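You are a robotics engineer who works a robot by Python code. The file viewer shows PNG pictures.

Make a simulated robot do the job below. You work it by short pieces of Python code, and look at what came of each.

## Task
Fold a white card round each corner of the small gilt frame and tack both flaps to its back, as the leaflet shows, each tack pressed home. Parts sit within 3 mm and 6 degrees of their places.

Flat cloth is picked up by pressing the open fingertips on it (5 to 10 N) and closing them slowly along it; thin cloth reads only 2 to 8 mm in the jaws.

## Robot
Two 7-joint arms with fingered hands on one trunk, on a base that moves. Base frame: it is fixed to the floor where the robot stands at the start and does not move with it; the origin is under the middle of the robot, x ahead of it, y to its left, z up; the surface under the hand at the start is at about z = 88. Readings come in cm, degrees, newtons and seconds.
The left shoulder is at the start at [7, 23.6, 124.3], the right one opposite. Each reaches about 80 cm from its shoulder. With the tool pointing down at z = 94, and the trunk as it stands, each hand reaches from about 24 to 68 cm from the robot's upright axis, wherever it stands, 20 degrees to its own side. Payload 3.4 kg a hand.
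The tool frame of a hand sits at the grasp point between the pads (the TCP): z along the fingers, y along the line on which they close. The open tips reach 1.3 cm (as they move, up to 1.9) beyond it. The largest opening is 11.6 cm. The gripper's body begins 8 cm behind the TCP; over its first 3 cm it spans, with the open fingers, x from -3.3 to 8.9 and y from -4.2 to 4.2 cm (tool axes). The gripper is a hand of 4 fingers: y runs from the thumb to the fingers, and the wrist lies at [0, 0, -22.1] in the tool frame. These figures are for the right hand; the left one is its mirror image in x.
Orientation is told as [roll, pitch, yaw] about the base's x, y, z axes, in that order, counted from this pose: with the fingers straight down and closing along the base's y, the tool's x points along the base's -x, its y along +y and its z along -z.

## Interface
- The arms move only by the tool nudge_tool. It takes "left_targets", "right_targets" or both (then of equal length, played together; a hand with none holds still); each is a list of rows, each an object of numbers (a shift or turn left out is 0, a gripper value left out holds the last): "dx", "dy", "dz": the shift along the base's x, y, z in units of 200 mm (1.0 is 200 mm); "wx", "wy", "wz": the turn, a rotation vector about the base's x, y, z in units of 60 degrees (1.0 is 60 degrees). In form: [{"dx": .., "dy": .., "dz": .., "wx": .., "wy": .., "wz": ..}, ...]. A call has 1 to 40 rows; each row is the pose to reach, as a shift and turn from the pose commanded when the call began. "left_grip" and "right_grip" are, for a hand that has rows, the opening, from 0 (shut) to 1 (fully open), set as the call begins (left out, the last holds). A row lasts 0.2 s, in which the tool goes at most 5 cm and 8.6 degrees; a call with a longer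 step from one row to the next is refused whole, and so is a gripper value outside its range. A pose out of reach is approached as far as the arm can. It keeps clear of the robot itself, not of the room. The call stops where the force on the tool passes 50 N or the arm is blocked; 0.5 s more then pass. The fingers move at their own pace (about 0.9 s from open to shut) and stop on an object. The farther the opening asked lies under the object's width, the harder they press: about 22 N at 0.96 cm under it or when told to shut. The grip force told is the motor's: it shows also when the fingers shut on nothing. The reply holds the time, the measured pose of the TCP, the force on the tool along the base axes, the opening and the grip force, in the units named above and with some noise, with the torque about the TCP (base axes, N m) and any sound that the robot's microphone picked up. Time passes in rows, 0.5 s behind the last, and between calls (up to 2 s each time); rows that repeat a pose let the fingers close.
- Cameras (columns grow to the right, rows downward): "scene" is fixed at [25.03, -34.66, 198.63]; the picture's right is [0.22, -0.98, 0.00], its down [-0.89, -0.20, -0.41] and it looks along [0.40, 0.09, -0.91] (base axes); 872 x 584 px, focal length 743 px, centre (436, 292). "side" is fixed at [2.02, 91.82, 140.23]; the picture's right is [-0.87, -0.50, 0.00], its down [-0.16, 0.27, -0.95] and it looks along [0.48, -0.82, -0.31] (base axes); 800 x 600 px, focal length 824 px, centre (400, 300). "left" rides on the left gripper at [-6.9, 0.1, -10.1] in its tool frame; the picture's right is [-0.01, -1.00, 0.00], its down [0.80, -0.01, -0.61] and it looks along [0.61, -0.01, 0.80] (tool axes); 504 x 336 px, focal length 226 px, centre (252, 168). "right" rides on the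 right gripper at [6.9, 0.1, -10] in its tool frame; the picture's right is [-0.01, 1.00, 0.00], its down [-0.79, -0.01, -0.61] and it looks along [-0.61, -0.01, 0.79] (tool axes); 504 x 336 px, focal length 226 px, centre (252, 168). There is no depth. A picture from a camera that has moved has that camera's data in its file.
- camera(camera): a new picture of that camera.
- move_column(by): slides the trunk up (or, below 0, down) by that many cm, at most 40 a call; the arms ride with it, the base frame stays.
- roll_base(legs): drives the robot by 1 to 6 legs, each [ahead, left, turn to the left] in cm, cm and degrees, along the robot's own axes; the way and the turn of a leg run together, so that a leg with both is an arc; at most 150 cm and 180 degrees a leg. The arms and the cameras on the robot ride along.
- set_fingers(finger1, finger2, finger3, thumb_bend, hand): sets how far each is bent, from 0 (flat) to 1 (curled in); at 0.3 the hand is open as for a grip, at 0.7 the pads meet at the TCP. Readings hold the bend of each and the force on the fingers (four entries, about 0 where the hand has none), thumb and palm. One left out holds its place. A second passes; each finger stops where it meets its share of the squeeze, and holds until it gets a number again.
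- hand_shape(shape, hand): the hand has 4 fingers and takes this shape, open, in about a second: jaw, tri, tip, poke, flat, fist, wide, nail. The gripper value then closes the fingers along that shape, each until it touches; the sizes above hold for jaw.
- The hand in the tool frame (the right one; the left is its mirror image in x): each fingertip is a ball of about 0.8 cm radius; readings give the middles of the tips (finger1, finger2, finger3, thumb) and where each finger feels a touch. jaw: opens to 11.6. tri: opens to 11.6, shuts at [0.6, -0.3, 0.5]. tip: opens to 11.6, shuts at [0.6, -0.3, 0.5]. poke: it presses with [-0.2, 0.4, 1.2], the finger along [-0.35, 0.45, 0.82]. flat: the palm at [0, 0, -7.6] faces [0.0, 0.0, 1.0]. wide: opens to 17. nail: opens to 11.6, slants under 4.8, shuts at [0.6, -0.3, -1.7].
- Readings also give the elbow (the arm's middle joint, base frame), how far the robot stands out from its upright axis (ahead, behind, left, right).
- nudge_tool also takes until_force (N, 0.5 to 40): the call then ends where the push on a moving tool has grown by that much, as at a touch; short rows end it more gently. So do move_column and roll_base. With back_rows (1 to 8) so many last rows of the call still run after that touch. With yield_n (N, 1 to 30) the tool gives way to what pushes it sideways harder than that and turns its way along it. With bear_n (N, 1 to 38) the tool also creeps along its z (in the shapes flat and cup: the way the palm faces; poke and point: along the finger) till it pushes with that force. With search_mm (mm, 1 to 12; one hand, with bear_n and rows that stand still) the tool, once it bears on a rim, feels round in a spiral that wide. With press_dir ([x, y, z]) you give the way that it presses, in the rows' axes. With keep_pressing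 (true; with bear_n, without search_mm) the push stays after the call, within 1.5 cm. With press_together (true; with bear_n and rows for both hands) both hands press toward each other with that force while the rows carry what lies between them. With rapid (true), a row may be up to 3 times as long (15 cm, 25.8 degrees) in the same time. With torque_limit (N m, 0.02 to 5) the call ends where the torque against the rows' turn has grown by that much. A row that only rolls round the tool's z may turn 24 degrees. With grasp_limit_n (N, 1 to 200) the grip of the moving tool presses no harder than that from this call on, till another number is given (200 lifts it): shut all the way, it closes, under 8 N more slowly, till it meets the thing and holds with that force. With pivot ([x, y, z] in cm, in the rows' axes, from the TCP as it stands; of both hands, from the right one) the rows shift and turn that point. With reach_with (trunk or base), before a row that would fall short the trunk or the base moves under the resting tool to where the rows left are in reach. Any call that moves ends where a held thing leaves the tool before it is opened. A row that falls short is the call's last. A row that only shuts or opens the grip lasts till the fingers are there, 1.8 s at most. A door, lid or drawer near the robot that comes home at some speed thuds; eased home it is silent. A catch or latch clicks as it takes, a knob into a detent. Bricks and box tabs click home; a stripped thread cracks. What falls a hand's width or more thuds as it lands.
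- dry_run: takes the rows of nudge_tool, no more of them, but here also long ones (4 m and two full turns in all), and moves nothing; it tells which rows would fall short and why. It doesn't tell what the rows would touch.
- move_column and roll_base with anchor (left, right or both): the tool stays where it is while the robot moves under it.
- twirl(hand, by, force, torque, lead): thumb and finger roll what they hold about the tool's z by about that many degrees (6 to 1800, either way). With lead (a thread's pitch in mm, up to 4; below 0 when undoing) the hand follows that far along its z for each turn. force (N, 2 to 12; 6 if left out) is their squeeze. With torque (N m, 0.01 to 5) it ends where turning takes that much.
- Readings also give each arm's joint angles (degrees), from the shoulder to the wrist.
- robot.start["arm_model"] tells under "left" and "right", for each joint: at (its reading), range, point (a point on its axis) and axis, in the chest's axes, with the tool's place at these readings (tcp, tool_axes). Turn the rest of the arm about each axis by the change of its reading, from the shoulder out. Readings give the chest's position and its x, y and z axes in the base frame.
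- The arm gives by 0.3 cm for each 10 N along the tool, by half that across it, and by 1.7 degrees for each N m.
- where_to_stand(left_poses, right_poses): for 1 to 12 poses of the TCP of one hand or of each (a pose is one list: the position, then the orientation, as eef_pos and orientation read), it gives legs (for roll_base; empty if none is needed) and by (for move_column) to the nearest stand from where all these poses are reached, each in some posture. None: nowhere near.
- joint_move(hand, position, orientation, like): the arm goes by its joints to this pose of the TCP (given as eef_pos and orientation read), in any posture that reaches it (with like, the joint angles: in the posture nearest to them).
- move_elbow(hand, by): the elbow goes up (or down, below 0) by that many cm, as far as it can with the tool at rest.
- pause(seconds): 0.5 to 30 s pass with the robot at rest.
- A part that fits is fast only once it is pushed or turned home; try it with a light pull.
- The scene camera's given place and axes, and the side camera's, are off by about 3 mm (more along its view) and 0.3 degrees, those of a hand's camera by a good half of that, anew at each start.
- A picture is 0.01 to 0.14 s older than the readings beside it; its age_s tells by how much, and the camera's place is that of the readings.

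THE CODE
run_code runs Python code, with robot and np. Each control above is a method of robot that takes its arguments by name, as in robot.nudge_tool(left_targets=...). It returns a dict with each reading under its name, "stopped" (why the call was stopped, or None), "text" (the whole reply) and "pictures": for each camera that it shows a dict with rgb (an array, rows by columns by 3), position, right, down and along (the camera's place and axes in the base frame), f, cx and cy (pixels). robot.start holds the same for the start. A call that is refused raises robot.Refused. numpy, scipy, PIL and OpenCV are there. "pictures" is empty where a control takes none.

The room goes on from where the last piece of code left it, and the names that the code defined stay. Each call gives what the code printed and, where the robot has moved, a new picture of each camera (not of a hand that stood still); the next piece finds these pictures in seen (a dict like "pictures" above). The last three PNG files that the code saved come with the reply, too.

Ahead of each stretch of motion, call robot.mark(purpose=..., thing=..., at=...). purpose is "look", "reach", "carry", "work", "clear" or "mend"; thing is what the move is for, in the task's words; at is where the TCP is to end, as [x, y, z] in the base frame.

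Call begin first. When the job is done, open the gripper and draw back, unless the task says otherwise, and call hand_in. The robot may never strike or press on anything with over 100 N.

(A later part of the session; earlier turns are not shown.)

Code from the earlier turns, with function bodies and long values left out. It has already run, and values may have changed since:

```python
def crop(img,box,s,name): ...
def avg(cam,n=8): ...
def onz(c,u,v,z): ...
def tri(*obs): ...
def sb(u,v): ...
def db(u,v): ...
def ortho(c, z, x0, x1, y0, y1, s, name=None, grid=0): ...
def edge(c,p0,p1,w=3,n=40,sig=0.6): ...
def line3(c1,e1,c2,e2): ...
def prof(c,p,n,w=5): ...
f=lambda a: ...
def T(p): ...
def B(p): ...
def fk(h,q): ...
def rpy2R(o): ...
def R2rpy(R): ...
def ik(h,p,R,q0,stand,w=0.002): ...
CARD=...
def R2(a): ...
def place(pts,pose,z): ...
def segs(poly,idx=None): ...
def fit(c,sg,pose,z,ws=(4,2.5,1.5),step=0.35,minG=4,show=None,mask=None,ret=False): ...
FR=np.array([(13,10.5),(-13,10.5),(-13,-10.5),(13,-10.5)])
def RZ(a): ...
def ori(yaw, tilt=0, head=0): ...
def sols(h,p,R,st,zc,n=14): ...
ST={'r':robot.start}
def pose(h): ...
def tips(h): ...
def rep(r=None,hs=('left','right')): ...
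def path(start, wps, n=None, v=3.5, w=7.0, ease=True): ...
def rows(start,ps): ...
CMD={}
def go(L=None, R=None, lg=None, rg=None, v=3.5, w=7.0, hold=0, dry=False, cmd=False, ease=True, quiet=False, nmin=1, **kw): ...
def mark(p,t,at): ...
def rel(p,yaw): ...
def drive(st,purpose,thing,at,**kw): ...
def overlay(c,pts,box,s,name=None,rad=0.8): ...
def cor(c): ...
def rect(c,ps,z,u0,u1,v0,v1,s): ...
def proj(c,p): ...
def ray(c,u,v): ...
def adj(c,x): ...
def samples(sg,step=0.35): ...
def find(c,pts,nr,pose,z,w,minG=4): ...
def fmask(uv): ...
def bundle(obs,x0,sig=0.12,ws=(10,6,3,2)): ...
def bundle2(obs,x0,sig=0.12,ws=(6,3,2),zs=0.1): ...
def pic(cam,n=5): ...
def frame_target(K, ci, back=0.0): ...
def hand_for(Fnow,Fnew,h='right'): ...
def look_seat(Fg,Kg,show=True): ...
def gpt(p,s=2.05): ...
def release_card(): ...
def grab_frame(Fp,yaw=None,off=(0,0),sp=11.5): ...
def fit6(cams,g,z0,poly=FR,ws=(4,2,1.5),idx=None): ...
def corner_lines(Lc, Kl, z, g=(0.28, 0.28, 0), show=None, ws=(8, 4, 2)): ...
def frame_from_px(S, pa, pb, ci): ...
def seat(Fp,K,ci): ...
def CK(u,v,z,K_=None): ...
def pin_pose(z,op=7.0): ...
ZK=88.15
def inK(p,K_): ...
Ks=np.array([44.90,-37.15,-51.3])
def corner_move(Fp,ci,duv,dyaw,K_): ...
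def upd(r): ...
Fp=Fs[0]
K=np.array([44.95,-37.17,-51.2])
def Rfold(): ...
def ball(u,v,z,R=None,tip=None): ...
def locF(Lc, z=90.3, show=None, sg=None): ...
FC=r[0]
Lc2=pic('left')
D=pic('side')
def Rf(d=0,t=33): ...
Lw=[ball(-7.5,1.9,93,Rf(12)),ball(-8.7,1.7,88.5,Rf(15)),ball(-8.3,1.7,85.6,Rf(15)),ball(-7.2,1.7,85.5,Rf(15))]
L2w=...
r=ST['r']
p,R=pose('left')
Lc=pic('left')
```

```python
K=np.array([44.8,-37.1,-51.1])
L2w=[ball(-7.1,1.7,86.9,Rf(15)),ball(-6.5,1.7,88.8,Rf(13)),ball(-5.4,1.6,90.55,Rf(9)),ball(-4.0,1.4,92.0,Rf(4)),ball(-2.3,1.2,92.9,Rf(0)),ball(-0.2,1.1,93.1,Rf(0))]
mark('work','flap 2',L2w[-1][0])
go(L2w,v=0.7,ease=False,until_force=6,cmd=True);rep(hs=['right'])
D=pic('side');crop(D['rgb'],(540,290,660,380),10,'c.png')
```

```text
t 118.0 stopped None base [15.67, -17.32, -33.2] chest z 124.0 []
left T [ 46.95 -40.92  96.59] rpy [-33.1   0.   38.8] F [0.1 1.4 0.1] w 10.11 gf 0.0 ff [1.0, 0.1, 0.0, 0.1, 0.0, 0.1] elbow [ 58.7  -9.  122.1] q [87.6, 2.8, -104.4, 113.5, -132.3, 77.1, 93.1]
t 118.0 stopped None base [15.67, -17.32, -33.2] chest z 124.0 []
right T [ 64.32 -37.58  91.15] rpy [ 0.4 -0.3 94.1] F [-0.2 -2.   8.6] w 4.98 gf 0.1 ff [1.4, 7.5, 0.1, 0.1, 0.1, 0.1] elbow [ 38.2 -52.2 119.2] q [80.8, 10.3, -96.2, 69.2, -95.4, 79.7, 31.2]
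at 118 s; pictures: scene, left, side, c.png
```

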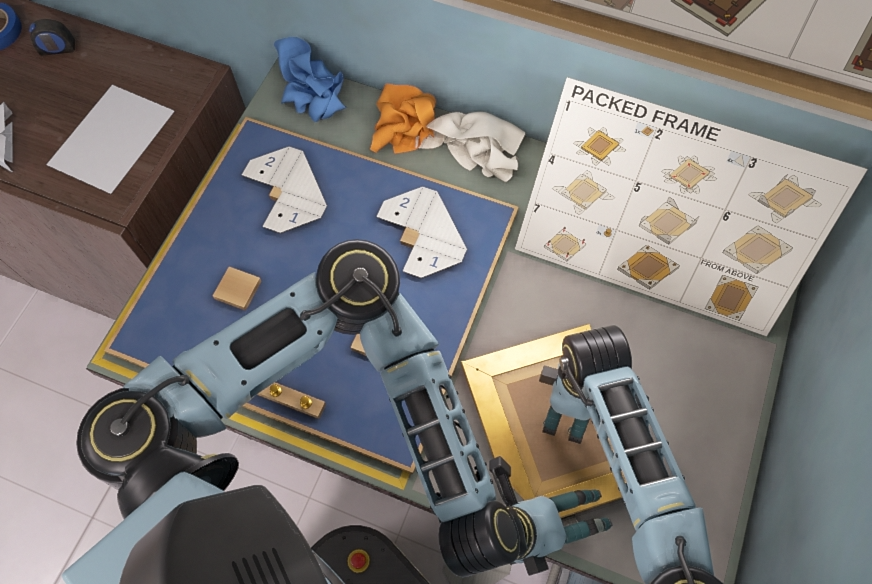

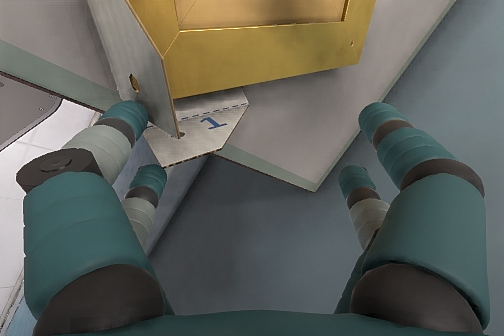

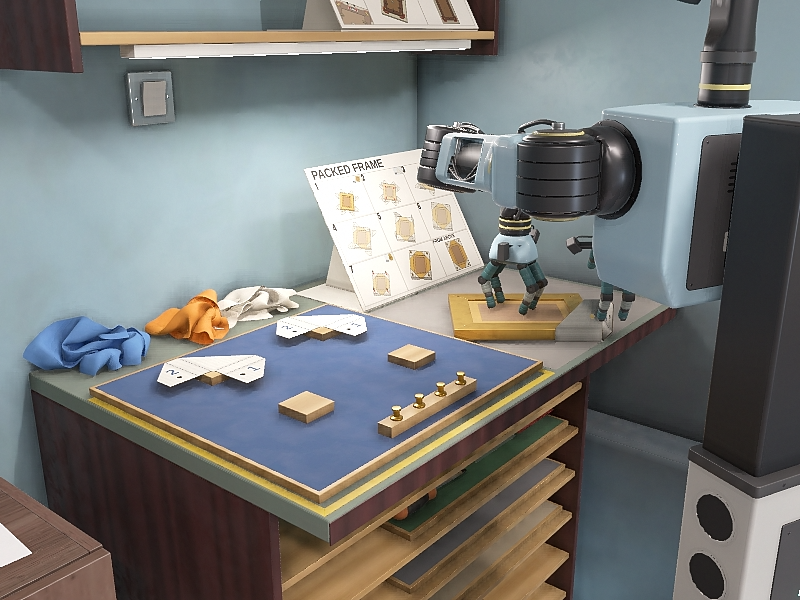

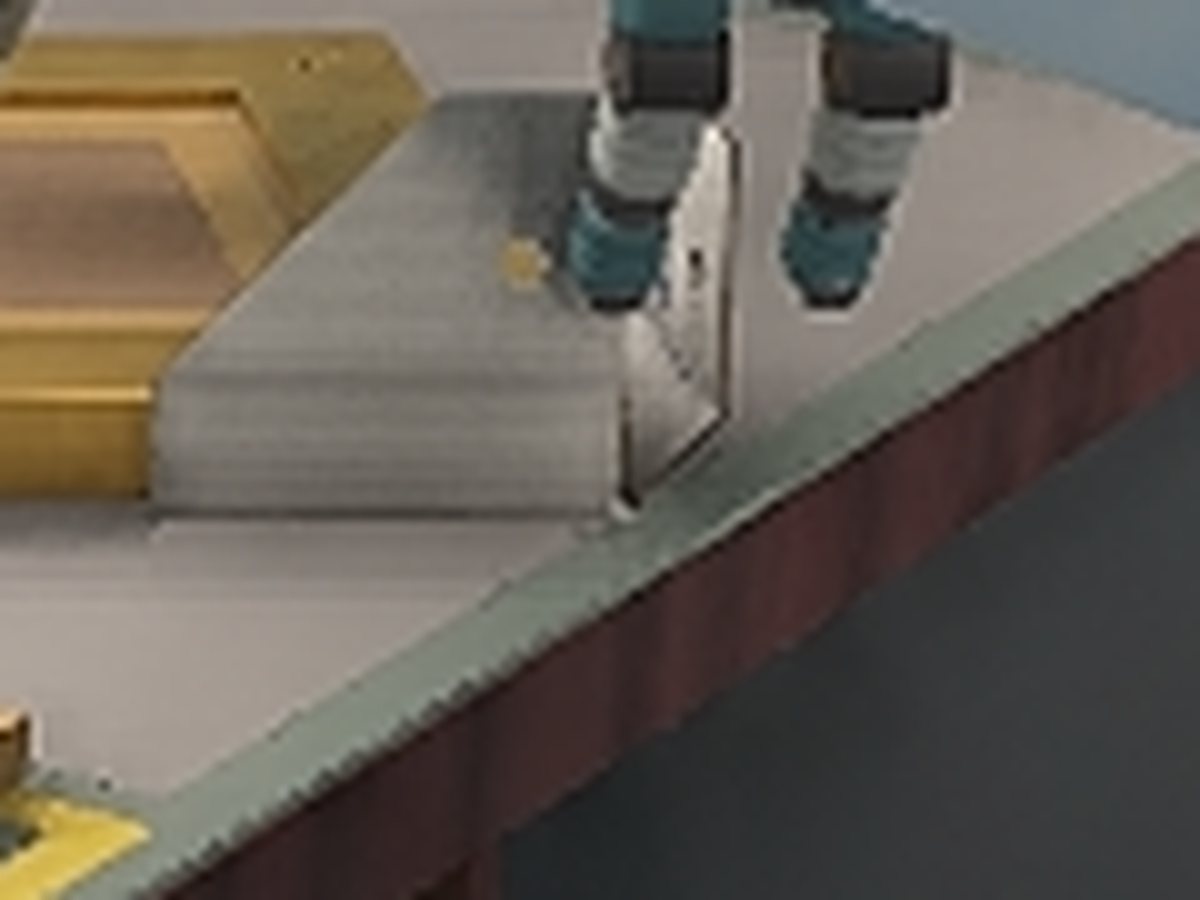

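```python
def chk(h,p,R,zc,q0=None):
    x,y,hd=ST['r']['robot x, y, heading'];q0=np.array(ST['r'][h+'_joint angles'] if q0 is None else q0,float)
    q,e,P_=ik(h,B(p),R,q0,[x,y,hd,zc]);return q.round(0).tolist(),round(float(e),2),T(P_[3]).round(1).tolist()
FCL=np.array([-1.9,0.8,0.5]);WT2=np.array([-1.9,9.3,-1.4]);WT1=np.array([1.9,9.3,-1.4])
Rw_=ori(K[2]+135)
for zc in (124,132,136):
    print(zc)
    print(' R tri',chk('right',*ball(6.4,1.4,91.3,Rw_,WT2),zc))
    print(' R flap2',chk('right',*ball(1.5,6.3,91.5,Rw_,WT1),zc))
    print(' L f1',chk('left',*ball(1.4,-3.3,92.6,Rf(0,25),FCL),zc))
    print(' L f2',chk('left',*ball(-7.5,1.4,92,Rf(0,25),FCL),zc))
    print(' L open',chk('left',*ball(-1.8,-5.6,85.5),zc))
    print(' L tack put',chk('left',CK(2.2,2.2,92.3),ori(-141),zc,[80,0,-95,100,-105,85,-110]))
    for y in (13.5,3.5,-1.5): print(' L tack',y,chk('left',(50.9,y,92.3),ori(-90),zc,[70,90,-95,130,-95,70,-120]))
```

```text
124
 R tri ([80.0, 28.0, -98.0, 86.0, -98.0, 77.0, 41.0], 0.0, [33.2, -58.8, 119.3])
 R flap2 ([79.0, 13.0, -98.0, 83.0, -99.0, 79.0, 53.0], 0.0, [37.7, -53.1, 118.6])
 L f1 ([83.0, -7.0, -104.0, 104.0, -126.0, 78.0, 91.0], 0.0, [56.0, -12.4, 119.9])
 L f2 ([83.0, 4.0, -110.0, 128.0, -133.0, 84.0, 104.0], 0.0, [58.7, -8.0, 119.8])
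 L open ([77.0, -13.0, -112.0, 99.0, -140.0, 76.0, 99.0], 0.0, [53.7, -14.2, 117.2])
 L tack put ([78.0, 2.0, -96.0, 91.0, -102.0, 84.0, -116.0], 0.0, [57.9, -8.8, 118.0])
 L tack 13.5 ([54.0, 125.0, -92.0, 142.0, -98.0, 56.0, -138.0], 2.09, [34.3, 30.4, 131.7])
 L tack 3.5 ([39.0, 99.0, -68.0, 142.0, -102.0, 70.0, -110.0], 3.66, [45.6, 29.0, 125.8])
 L tack -1.5 ([44.0, 83.0, -70.0, 142.0, -108.0, 82.0, -96.0], 3.12, [49.9, 26.3, 120.3])
132
 R tri ([72.0, 24.0, -101.0, 77.0, -102.0, 69.0, 39.0], 0.0, [33.8, -56.9, 123.6])
 R flap2 ([71.0, 9.0, -102.0, 73.0, -104.0, 71.0, 50.0], 0.0, [37.6, -51.1, 122.8])
 L f1 ([74.0, -9.0, -113.0, 96.0, -135.0, 71.0, 93.0], 0.0, [54.6, -12.6, 123.8])
 L f2 ([74.0, 2.0, -120.0, 119.0, -145.0, 78.0, 105.0], 0.0, [57.4, -8.1, 123.3])
 L open ([67.0, -15.0, -120.0, 88.0, -149.0, 69.0, 100.0], 0.0, [51.6, -14.1, 120.7])
 L tack put ([71.0, -0.0, -102.0, 83.0, -108.0, 76.0, -119.0], 0.0, [56.4, -9.3, 122.5])
 L tack 13.5 ([59.0, 114.0, -112.0, 138.0, -124.0, 49.0, -121.0], 0.0, [37.7, 31.1, 135.6])
 L tack 3.5 ([58.0, 93.0, -106.0, 142.0, -130.0, 61.0, -96.0], 0.15, [46.2, 28.8, 130.7])
 L tack -1.5 ([58.0, 81.0, -104.0, 141.0, -131.0, 68.0, -87.0], 0.0, [50.3, 25.9, 127.7])
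136
 R tri ([68.0, 20.0, -103.0, 70.0, -103.0, 65.0, 37.0], 0.0, [34.2, -55.5, 125.7])
 R flap2 ([67.0, 6.0, -103.0, 66.0, -106.0, 67.0, 47.0], 0.0, [37.5, -49.6, 124.8])
 L f1 ([70.0, -10.0, -117.0, 91.0, -139.0, 68.0, 93.0], 0.0, [53.5, -12.7, 125.6])
 L f2 ([70.0, 2.0, -124.0, 113.0, -150.0, 74.0, 105.0], 0.0, [56.5, -7.9, 125.1])
 L open ([61.0, -16.0, -124.0, 80.0, -152.0, 65.0, 100.0], 0.0, [50.1, -14.0, 122.4])
 L tack put ([67.0, -2.0, -105.0, 77.0, -111.0, 72.0, -121.0], 0.0, [55.3, -9.7, 124.6])
 L tack 13.5 ([58.0, 106.0, -117.0, 132.0, -131.0, 44.0, -114.0], 0.0, [40.9, 30.6, 137.6])
 L tack 3.5 ([54.0, 87.0, -109.0, 136.0, -136.0, 57.0, -92.0], 0.0, [48.0, 27.6, 132.9])
 L tack -1.5 ([53.0, 76.0, -105.0, 134.0, -136.0, 63.0, -85.0], 0.0, [51.3, 24.8, 129.9])
at 118 s; pictures: none, as the robot has not moved
```

```python
mark('clear','flap 2',ball(-4.6,1.1,96)[0])
go([ball(-2.5,1.1,94.0),ball(-4.6,1.1,96.0)],v=1.2,cmd=True)
pr=T(pose('right')[0])
Rc=Rf(0,25);Rw_=ori(K[2]+135)
mark('reach','flap 1',ball(1.4,-3.6,92.6,Rc,FCL)[0])
tg=ball(8.3,3.1,94,Rw_,WT2)[0]
go([ball(-2.5,-1.5,98.0,Rf(0,29),np.array([-1.9,3.3,.5])),ball(1.4,-3.8,96.5,Rc,FCL)],[(pr+[0,0,2.0],None),((tg[0],tg[1],94.0),Rw_)],lg=0.0,v=2.5)
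r=upd(robot.move_column(by=12,anchor='both'));rep(r);CMD.clear()
r=upd(robot.hand_shape(shape='wide',hand='right'));print(r['right_fingertips'],r['left_fingertips'])
```

```text
t 120.4 stopped None base [15.67, -17.33, -33.2] chest z 124.0 []
left T [ 44.13 -37.77  99.45] rpy [-33.2   0.1  38.9] F [ 0.2 -1.   0.8] w 10.07 gf 0.0 ff [0.0, 0.0, 0.1, 0.1, 0.0, 0.0] elbow [ 59.2  -8.  123.3] q [89.6, 4.5, -101.3, 123.7, -130.2, 84.0, 97.8]
t 122.4 stopped None base [15.67, -17.32, -33.2] chest z 123.72 []
left T [ 41.69 -42.05  97.34] rpy [-25.1  -0.1  39.2] F [0.1 0.3 0.3] w 5.09 gf 0.0 ff [0.0, 0.0, 0.0, 0.0, 0.1, 0.0] elbow [ 56.4 -12.7 121.9] q [87.2, -6.3, -99.6, 107.6, -121.0, 82.2, 91.7]
right T [ 61.58 -44.46  93.58] rpy [-0.2  0.3 83.6] F [-0.   0.9 -0.1] w 5.08 gf 0.0 ff [0.1, 0.1, 0.0, 0.0, 0.0, 0.0] elbow [ 34.  -58.1 120.7] q [83.7, 25.0, -95.1, 81.9, -95.1, 81.5, 39.3]
t 124.8 stopped None base [15.67, -17.33, -33.2] chest z 135.81 []
left T [ 41.71 -42.09  97.31] rpy [-25.1  -0.2  39.1] F [-0.1 -0.3 -0.3] w 0.0 gf 2.8 ff [0.1, 0.0, 0.0, 0.0, 0.1, 0.0] elbow [ 54.4 -13.6 128.2] q [76.3, -9.7, -114.3, 97.4, -133.9, 71.3, 95.4]
right T [ 61.6  -44.43  93.54] rpy [-0.2  0.  83.8] F [-0.3 -0.1  0.4] w 5.08 gf 0.0 ff [0.0, 0.1, 0.0, 0.0, 0.0, 0.0] elbow [ 35.2 -55.4 127.1] q [72.5, 18.9, -100.5, 68.9, -100.7, 69.0, 35.3]
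[[1.84, 9.31, -1.27], [-1.96, 9.33, -1.29], [-1.92, -9.11, -1.24], [1.82, -9.28, -1.11]] [[-1.94, 0.76, 0.5], [1.89, 0.62, 0.43], [1.93, -0.77, 0.52], [-1.89, -0.52, 0.47]]
at 126 s; pictures: scene, right, left, side
```

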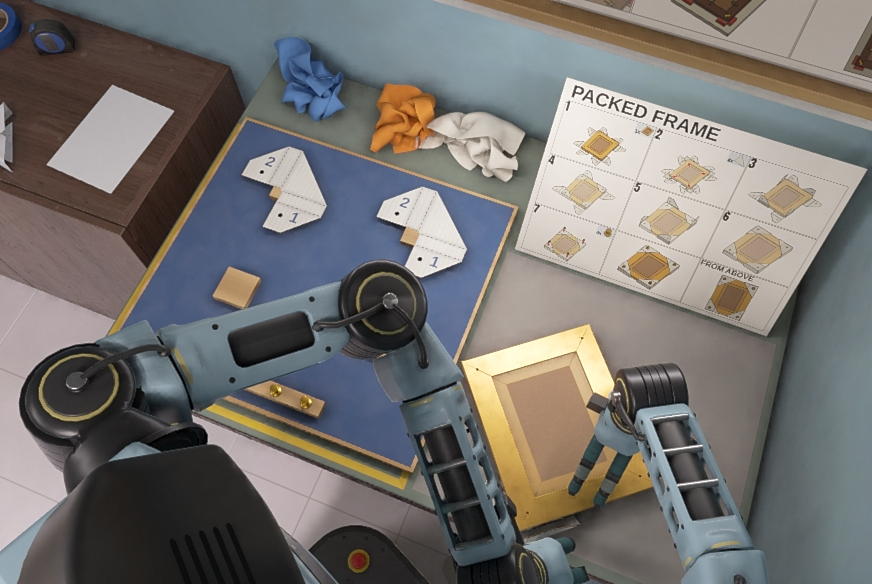

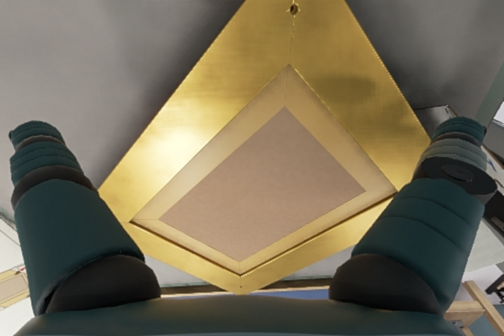

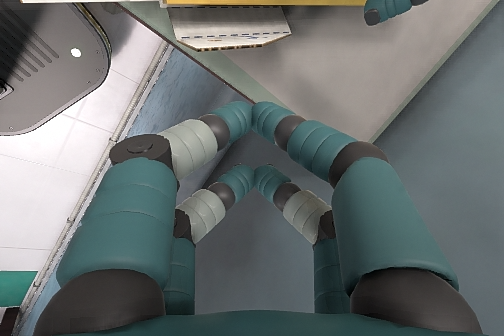

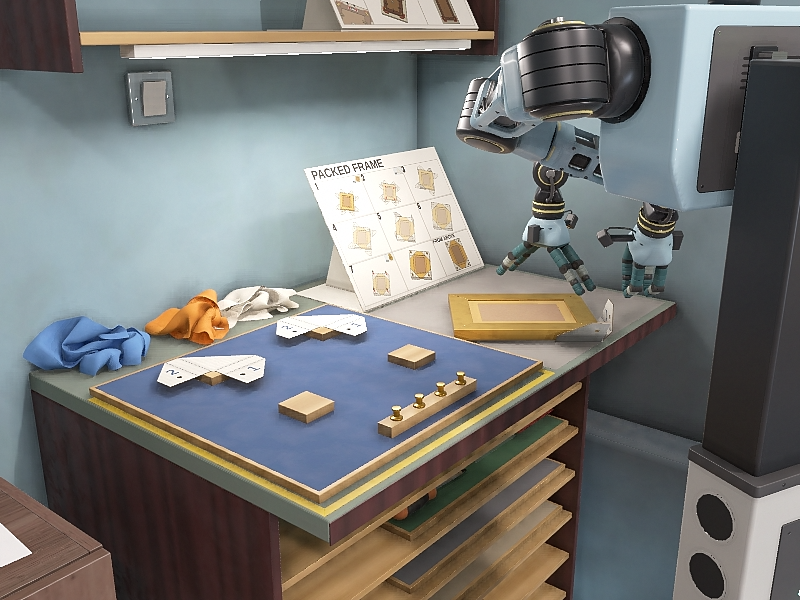

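```python
D=pic('side');crop(D['rgb'],(540,280,660,370),10,'c.png')
Fs=fit(pic('scene'),segs(FR),Fp,90.18,ws=(3,1.5,1));print(Fs,seat(Fs[0],Ks,1))
WT2=np.array([-1.93,9.32,-1.3]);WT1=np.array([1.87,9.32,-1.3]);Rw_=ori(K[2]+135,2,K[2]+45)
mark('reach','gilt frame',ball(8.3,3.0,91.1,Rw_,WT2)[0])
go([ball(1.4,-3.6,92.7,Rc,FCL)],[ball(8.3,3.0,91.8,Rw_,WT2)],v=2.0)
go(None,[ball(8.3,3.0,90.6,Rw_,WT2)],v=0.35,ease=False,until_force=3,cmd=True)
r=go(None,[(T(pose('right')[0]),None)],bear_n=7,keep_pressing=True,hold=3);print([inK(B(t),K) for t in tips('right')],r.get('right_touch'))
```

```text
(array([ 61.98, -37.13,  38.72]), 231, 264, 0.19) [0.17 0.34 0.02]
t 127.6 stopped None base [15.67, -17.33, -33.2] chest z 135.81 []
left T [ 41.82 -42.    93.43] rpy [-24.9   0.4  38.6] F [-0.3  0.7  0.2] w 0.0 gf 2.7 ff [0.1, 0.0, 0.1, 0.1, 0.0, 0.1] elbow [ 53.9 -13.4 126. ] q [72.1, -10.4, -118.0, 92.5, -137.5, 67.2, 95.4]
right T [ 61.37 -44.62  90.82] rpy [-1.9  0.  83.8] F [0.3 0.5 0.1] w 16.82 gf 0.1 ff [0.0, 0.0, 0.1, 0.0, 0.1, 0.0] elbow [ 34.9 -55.  126. ] q [69.8, 18.5, -101.6, 67.1, -103.1, 64.8, 35.3]
t 128.9 stopped None base [15.67, -17.33, -33.2] chest z 135.81 []
right T [ 61.5  -44.64  89.9 ] rpy [-1.6  0.  83.6] F [ 1.  -0.3  2.6] w 16.82 gf 0.1 ff [0.6, 1.5, 0.0, 0.1, 0.0, 0.0] elbow [ 35.  -54.5 125.3] q [68.6, 17.3, -101.8, 64.8, -103.1, 64.0, 34.4]
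t 130.2 stopped None base [15.67, -17.33, -33.2] chest z 135.81 []
right T [ 61.33 -44.59  89.66] rpy [-1.2 -0.1 84. ] F [ 0.1 -0.8  6. ] w 16.82 gf 0.0 ff [0.9, 4.7, 0.1, 0.0, 0.1, 0.0] elbow [ 35.  -54.2 125.3] q [68.5, 16.9, -101.7, 63.9, -102.7, 64.3, 33.6]
[array([10.82,  0.01, 90.84]), array([ 8.09,  2.75, 90.92]), array([21.44, 16.01, 91.15]), array([24.03, 13.43, 90.96])] [[1.66, 9.29, -0.76], [-1.92, 9.61, -0.81], None, None]
at 130 s; pictures: scene, right, left, side, c.png
```

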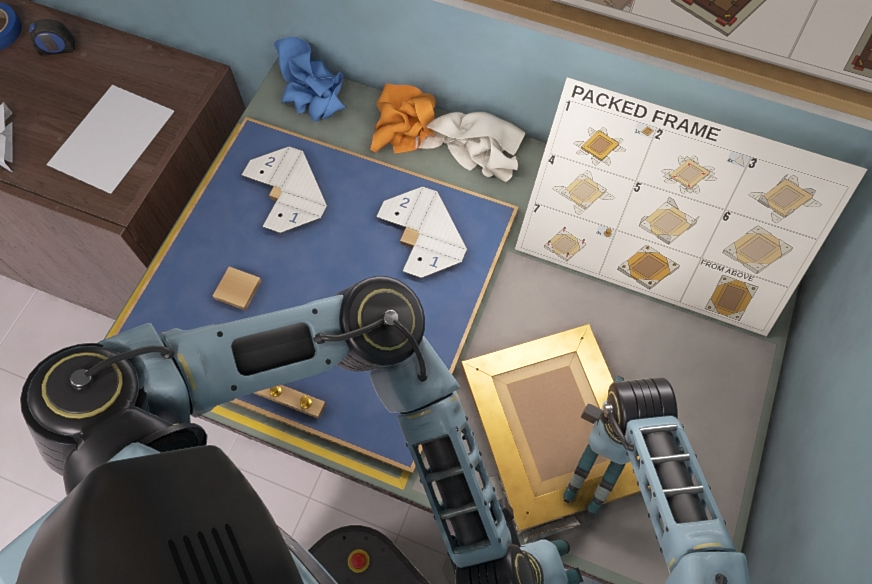

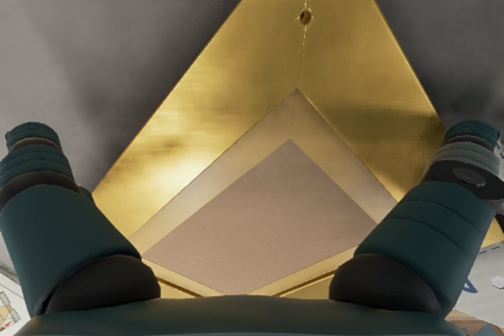

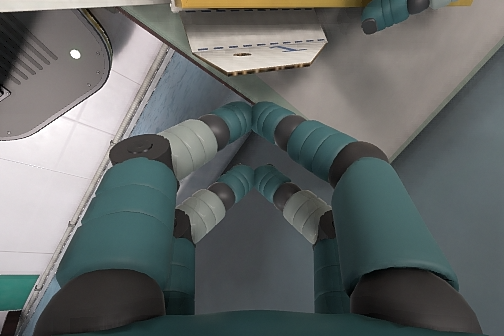

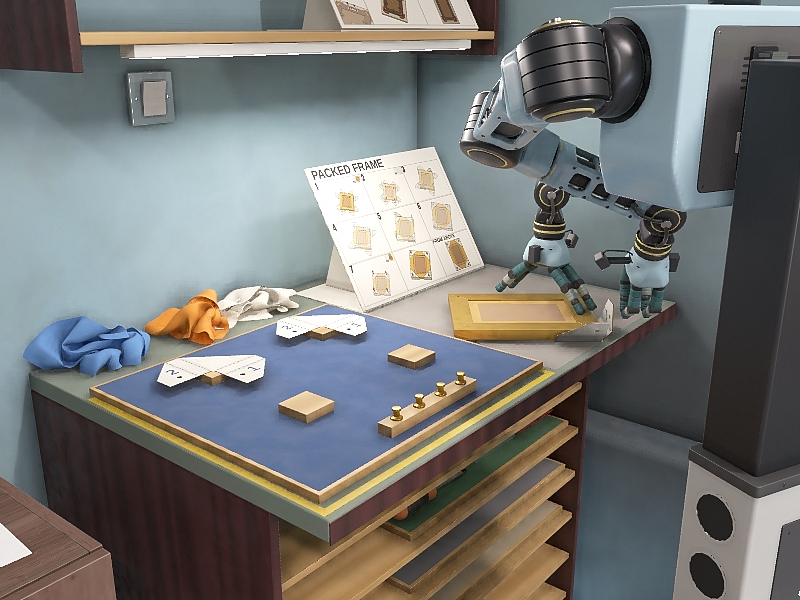

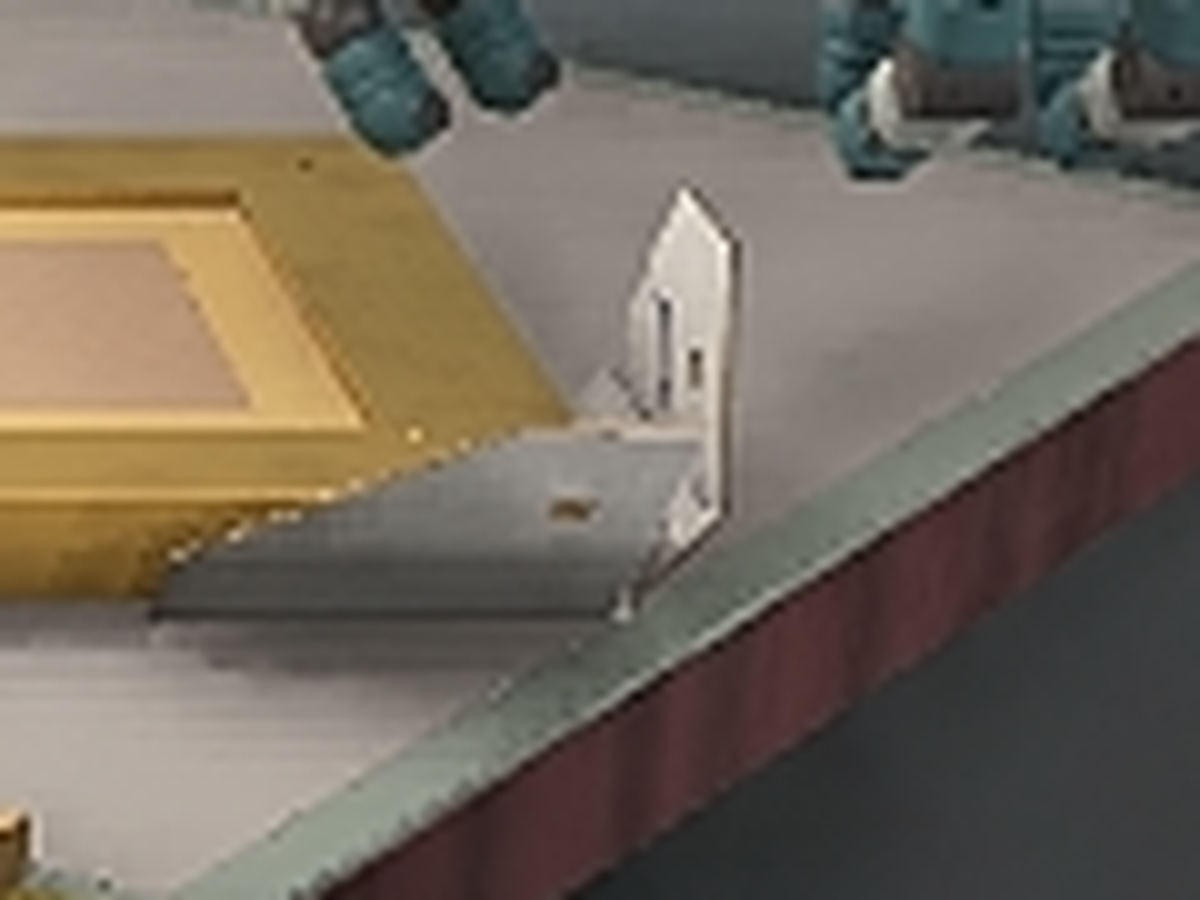

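```python
bc=lambda u,v,z:ball(u,v,z,Rc,FCL)
mark('work','flap 1',bc(1.4,3.2,91.5)[0])
go([bc(1.4,-2.2,92.7),bc(1.4,-0.9,93.0),bc(1.4,1.0,93.0),bc(1.4,2.4,92.4),bc(1.4,3.1,91.9)],v=0.8,ease=False,until_force=7,cmd=True)
r=go([bc(1.4,3.25,91.0)],v=0.3,ease=False,until_force=4,cmd=True);print([inK(B(t),K) for t in tips('left')],r.get('left_touch'));rep(hs=['right'])
D=pic('side');crop(D['rgb'],(540,280,660,370),10,'c.png')
```

```text
t 133.5 stopped None base [15.67, -17.33, -33.2] chest z 135.85 []
left T [ 46.75 -37.82  92.69] rpy [-24.9   0.4  38.6] F [0.6 0.1 1. ] w 0.0 gf 2.4 ff [0.0, 0.0, 0.1, 0.0, 0.1, 0.0] elbow [ 57.2  -9.1 127.7] q [75.1, 0.8, -120.9, 99.8, -140.5, 62.4, 94.9]
t 135.3 stopped stopped in row 4 (left hand): the force on the tool changed by as much as was asked; the commanded pose now lies on the row's line, as far along as the tool got base [15.67, -17.33, -33.2] chest z 135.88 []
left T [ 46.79 -37.77  92.1 ] rpy [-24.9   0.2  38.6] F [0.3 0.4 2.5] w 0.0 gf 2.4 ff [0.1, 0.0, 0.1, 0.0, 0.1, 0.1] elbow [ 56.8  -9.2 127.1] q [74.3, 0.8, -121.4, 98.9, -141.2, 61.9, 94.8]
clock: 135.3
[array([ 1.42,  3.03, 91.5 ]), array([ 1.38, -0.76, 91.46]), array([ 2.68, -0.81, 91.96]), array([ 2.58,  3.03, 91.9 ])] None
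t 135.3 stopped stopped in row 4 (left hand): the force on the tool changed by as much as was asked; the commanded pose now lies on the row's line, as far along as the tool got base [15.67, -17.33, -33.2] chest z 135.88 []
right T [ 61.22 -44.59  89.68] rpy [-1.   0.  83.8] F [-2.2  0.3  6.9] w 16.76 gf 0.0 ff [5.0, 3.6, 0.0, 0.0, 0.0, 0.1] elbow [ 35.2 -54.2 125.3] q [68.1, 16.4, -101.7, 63.0, -102.6, 64.2, 33.2]
at 135 s; pictures: scene, left, side, c.png
```

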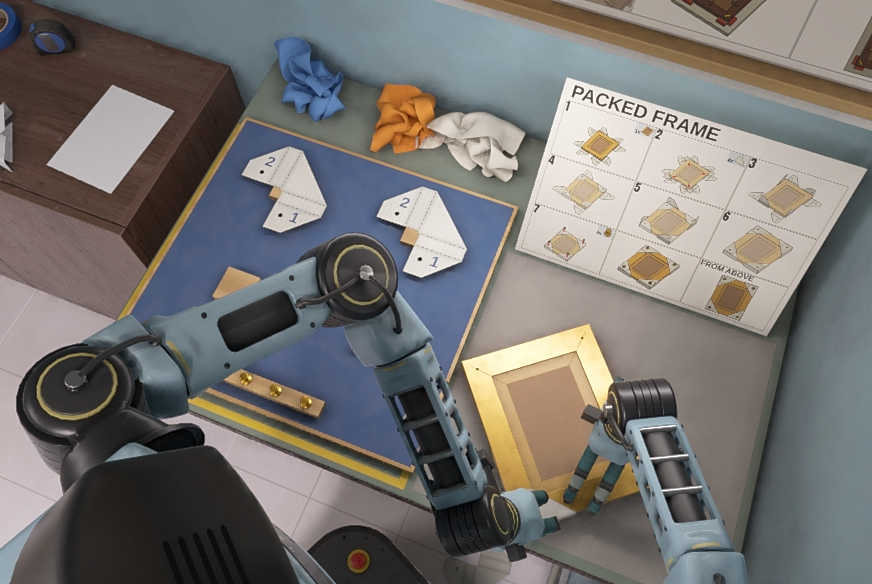

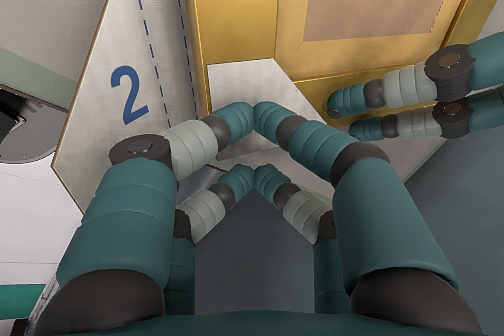

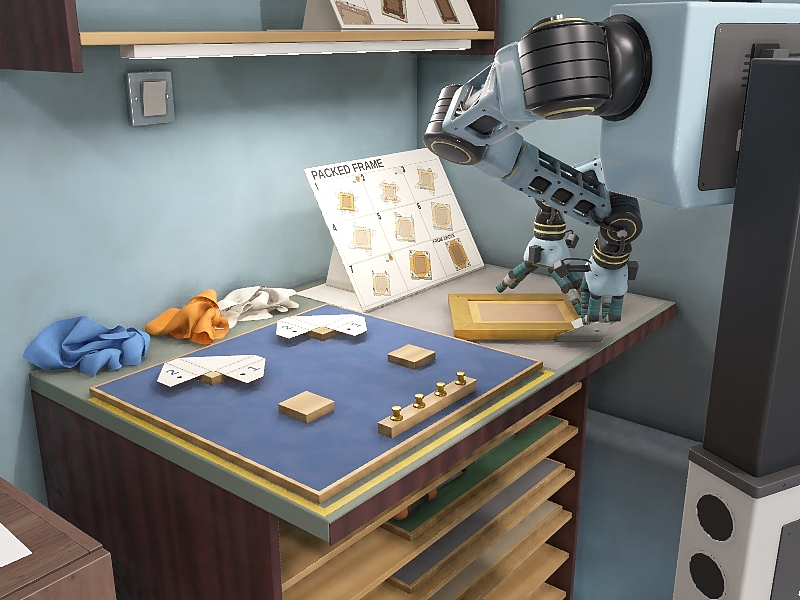

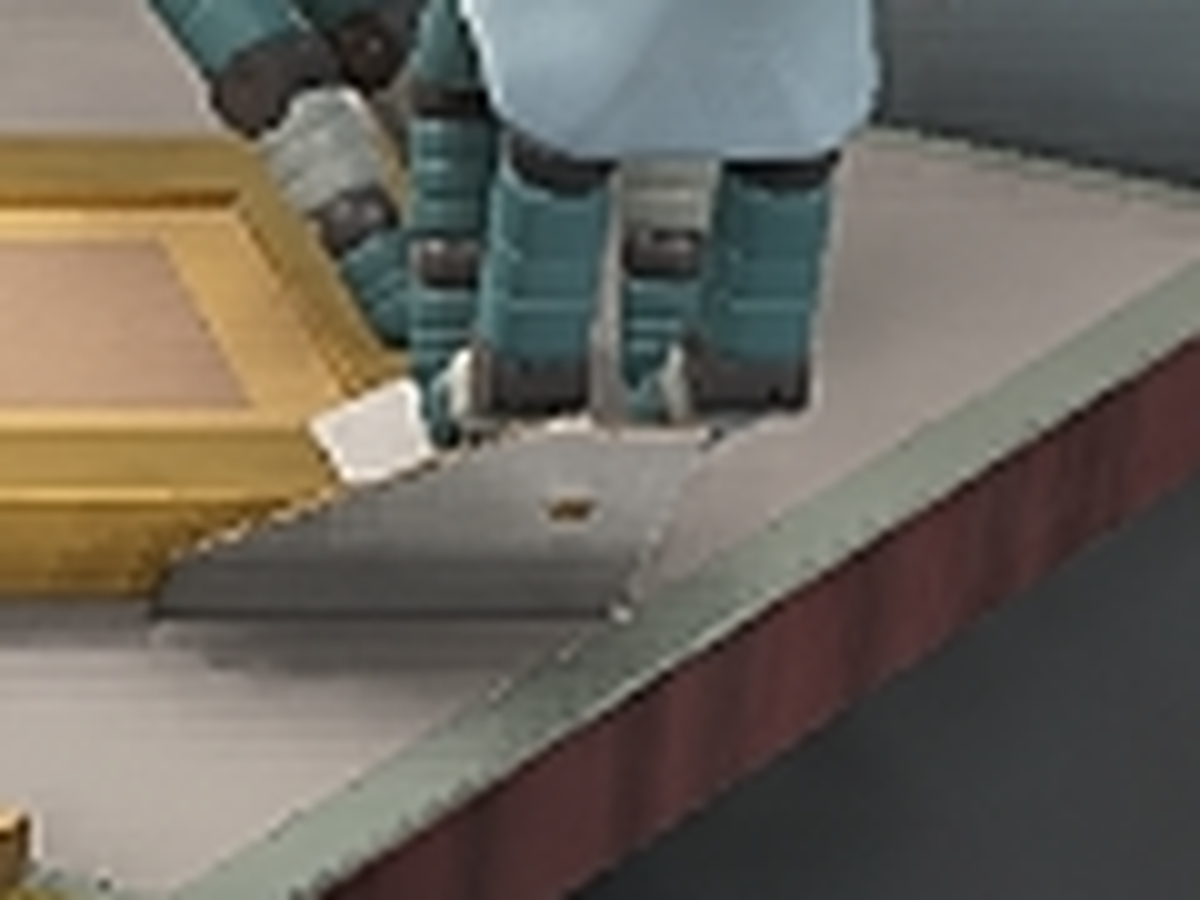

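```python
import inspect
from PIL import Image
cl=pic('left'); cr=pic('right'); cs=pic('scene'); cd=pic('side')
print(cl.keys())
Image.fromarray(np.clip(cl['rgb'],0,255).astype(np.uint8)).resize((1008,672),Image.LANCZOS).save('l.png')
Image.fromarray(np.clip(cr['rgb'],0,255).astype(np.uint8)).resize((1008,672),Image.LANCZOS).save('r.png')
a=np.clip(cs['rgb'],0,255).astype(np.uint8); b=np.clip(cd['rgb'],0,255).astype(np.uint8)
im=Image.new('RGB',(872+800,600)); im.paste(Image.fromarray(a),(0,0)); im.paste(Image.fromarray(b),(872,0)); im.save('s.png')
import dis
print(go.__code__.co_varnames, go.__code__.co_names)
print(pose('left'),pose('right'))
print(tips('left'),tips('right'))
print(Rc,Rw_)
```

```text
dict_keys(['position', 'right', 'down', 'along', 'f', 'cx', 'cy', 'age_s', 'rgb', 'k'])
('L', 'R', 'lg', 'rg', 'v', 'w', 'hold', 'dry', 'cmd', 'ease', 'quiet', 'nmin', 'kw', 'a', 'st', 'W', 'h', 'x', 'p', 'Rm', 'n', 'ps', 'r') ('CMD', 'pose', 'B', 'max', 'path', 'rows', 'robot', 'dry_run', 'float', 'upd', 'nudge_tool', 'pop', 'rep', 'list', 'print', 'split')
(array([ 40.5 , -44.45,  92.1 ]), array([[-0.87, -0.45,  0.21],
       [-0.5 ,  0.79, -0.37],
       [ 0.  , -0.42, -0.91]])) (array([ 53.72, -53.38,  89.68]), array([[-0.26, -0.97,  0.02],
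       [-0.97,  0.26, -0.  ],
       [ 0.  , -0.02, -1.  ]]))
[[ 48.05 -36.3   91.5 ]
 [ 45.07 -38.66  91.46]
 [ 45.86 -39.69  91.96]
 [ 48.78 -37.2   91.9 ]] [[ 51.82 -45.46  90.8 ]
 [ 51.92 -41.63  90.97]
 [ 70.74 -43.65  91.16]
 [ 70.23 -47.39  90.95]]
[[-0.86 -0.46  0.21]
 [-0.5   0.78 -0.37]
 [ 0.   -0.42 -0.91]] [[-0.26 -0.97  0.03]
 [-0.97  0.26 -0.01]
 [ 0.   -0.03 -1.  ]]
at 135 s; pictures: l.png, r.png, s.png
```

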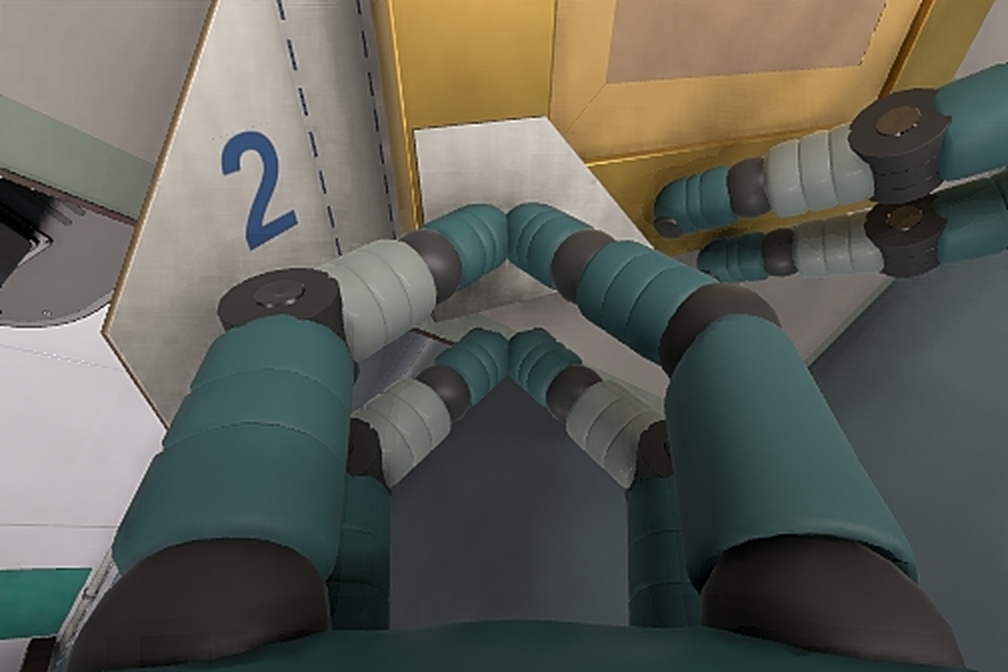

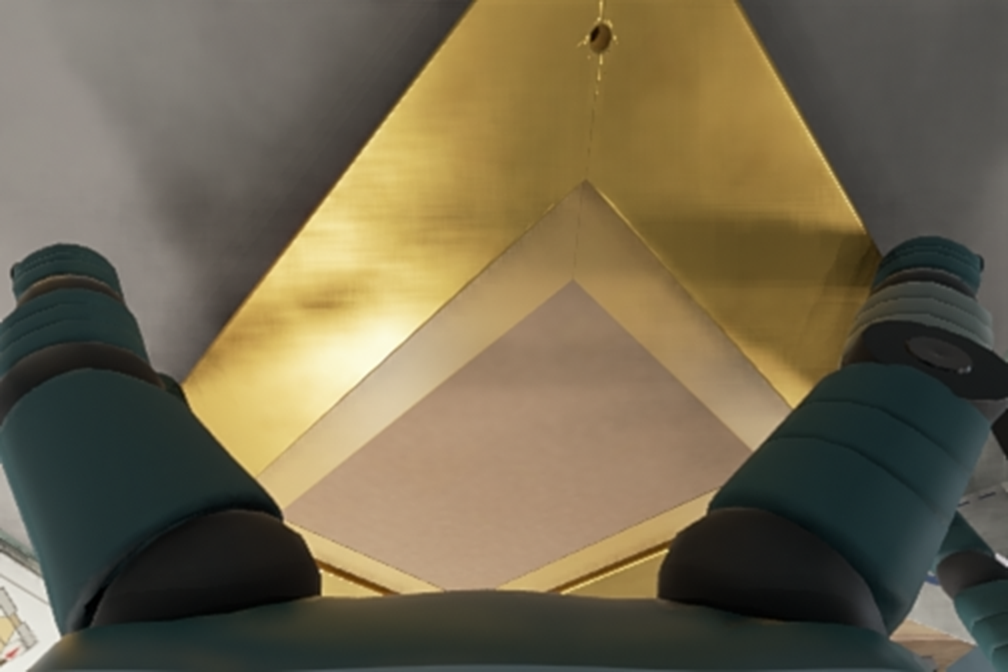

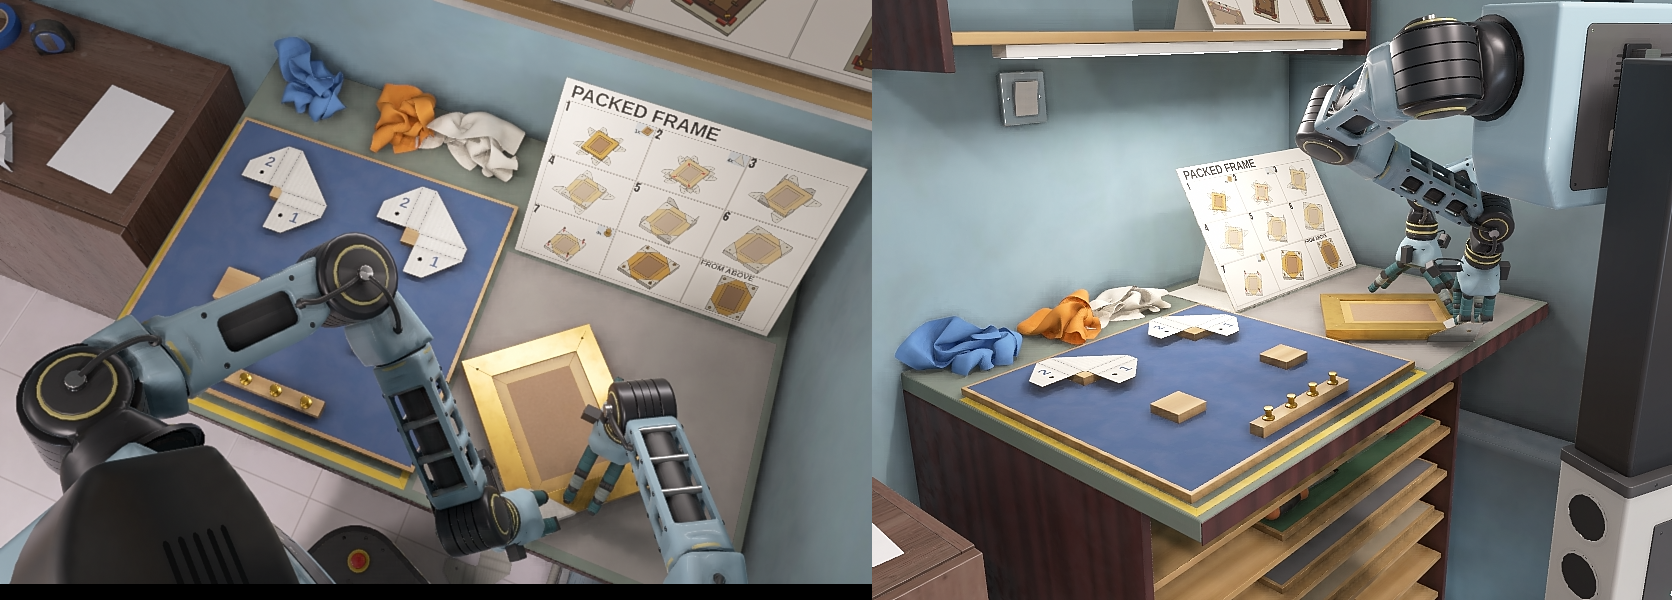

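```python
print(CARD)
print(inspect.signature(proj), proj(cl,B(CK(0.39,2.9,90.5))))
def uv(c,u,v,z): return proj(c,B(CK(u,v,z)))
import cv2
def draw(c,polys,s=2,name=None,box=None):
    img=np.clip(c['rgb'],0,255).astype(np.uint8)
    if box is None: box=(0,0,img.shape[1],img.shape[0])
    x0,y0,x1,y1=box
    im=cv2.resize(img[y0:y1,x0:x1],None,fx=s,fy=s,interpolation=cv2.INTER_CUBIC)
    im=np.ascontiguousarray(im)
    for pts,col in polys:
        q=np.array([proj(c,B(np.array(p,float)))[:2] for p in pts])
        q=(q-[x0,y0]+0.5)*s-0.5
        if len(q)==1: cv2.circle(im,tuple(int(round(t)) for t in q[0]),3,col,1)
        else: cv2.polylines(im,[np.round(q*16).astype(np.int32)],False,col,1,cv2.LINE_AA,4)
    if name: Image.fromarray(im).save(name)
    return im
fl1=[(u,-v-2.17+0.04) for u,v in CARD if v<-2.0]
print(fl1)
draw(cl,[([CK(u,v,90.5) for u,v in fl1],(255,0,0)),([CK(6.4,1.4,90.5)],(0,255,0)),([CK(2.18,2.18,90.5)],(0,255,0))],3,'l.png',(150,20,450,220));
```

```text
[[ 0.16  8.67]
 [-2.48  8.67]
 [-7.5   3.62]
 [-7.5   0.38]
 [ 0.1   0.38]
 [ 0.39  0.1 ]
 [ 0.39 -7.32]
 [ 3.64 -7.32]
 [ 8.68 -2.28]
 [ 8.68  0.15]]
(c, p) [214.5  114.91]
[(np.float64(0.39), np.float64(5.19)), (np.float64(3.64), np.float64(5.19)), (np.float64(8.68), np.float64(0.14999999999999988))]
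at 135 s; pictures: l.png
```

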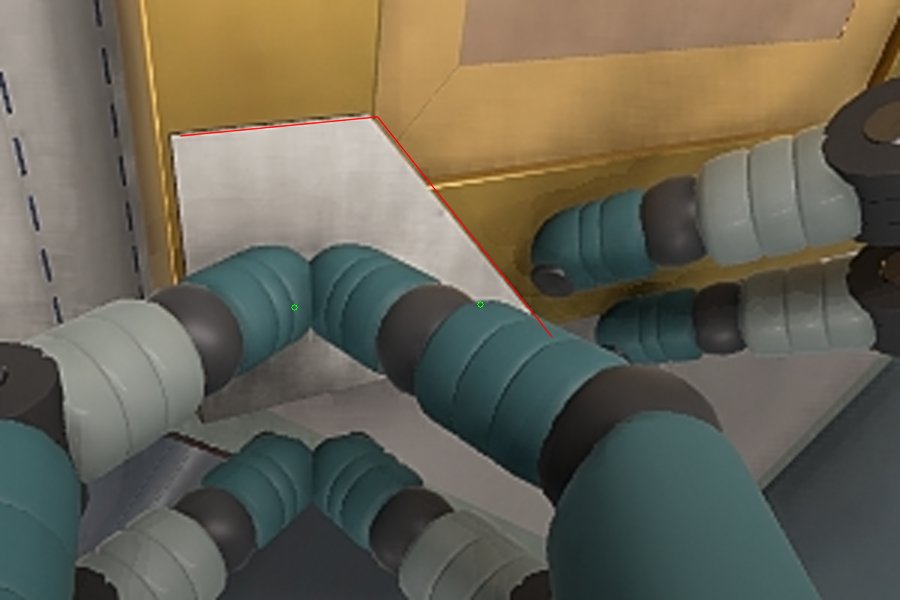

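```python
def wball(u,v,z,tip,R=None):
    R=Rw_ if R is None else R
    return T(B(CK(u,v,z))-R@np.array(tip))
def uvz(h):
    return np.array([np.r_[inK(B(t),K)[:2],t[2]] for t in tips(h)]).round(2)
print(uvz('left'),uvz('right'))
p0=T(pose('right')[0])
p1=wball(8.15,2.85,91.85,WT2); p2=wball(6.6,1.6,91.9,WT2); p3=wball(6.6,1.6,91.35,WT2)
print(p0,p1,p2,p3)
print(go(R=[(p1,Rw_),(p2,Rw_),(p3,Rw_)],v=1.2,dry=True))
```

```text
[[ 1.42  3.03 91.5 ]
 [ 1.38 -0.76 91.46]
 [ 2.68 -0.81 91.96]
 [ 2.58  3.03 91.9 ]] [[10.92  0.21 90.8 ]
 [ 8.    2.7  90.97]
 [21.39 16.07 91.16]
 [23.97 13.33 90.95]]
[ 61.22 -44.59  89.68] [ 61.24 -44.57  90.88] [ 59.29 -44.15  90.93] [ 59.29 -44.15  90.38]
every row is in reach
right fingertips at the last pose, as now bent (base frame): [[42.5, -52.1, 90.9], [43.3, -48.4, 91.0], [61.6, -53.3, 91.9], [60.5, -56.8, 91.8]]
at 135 s; pictures: scene, side
```

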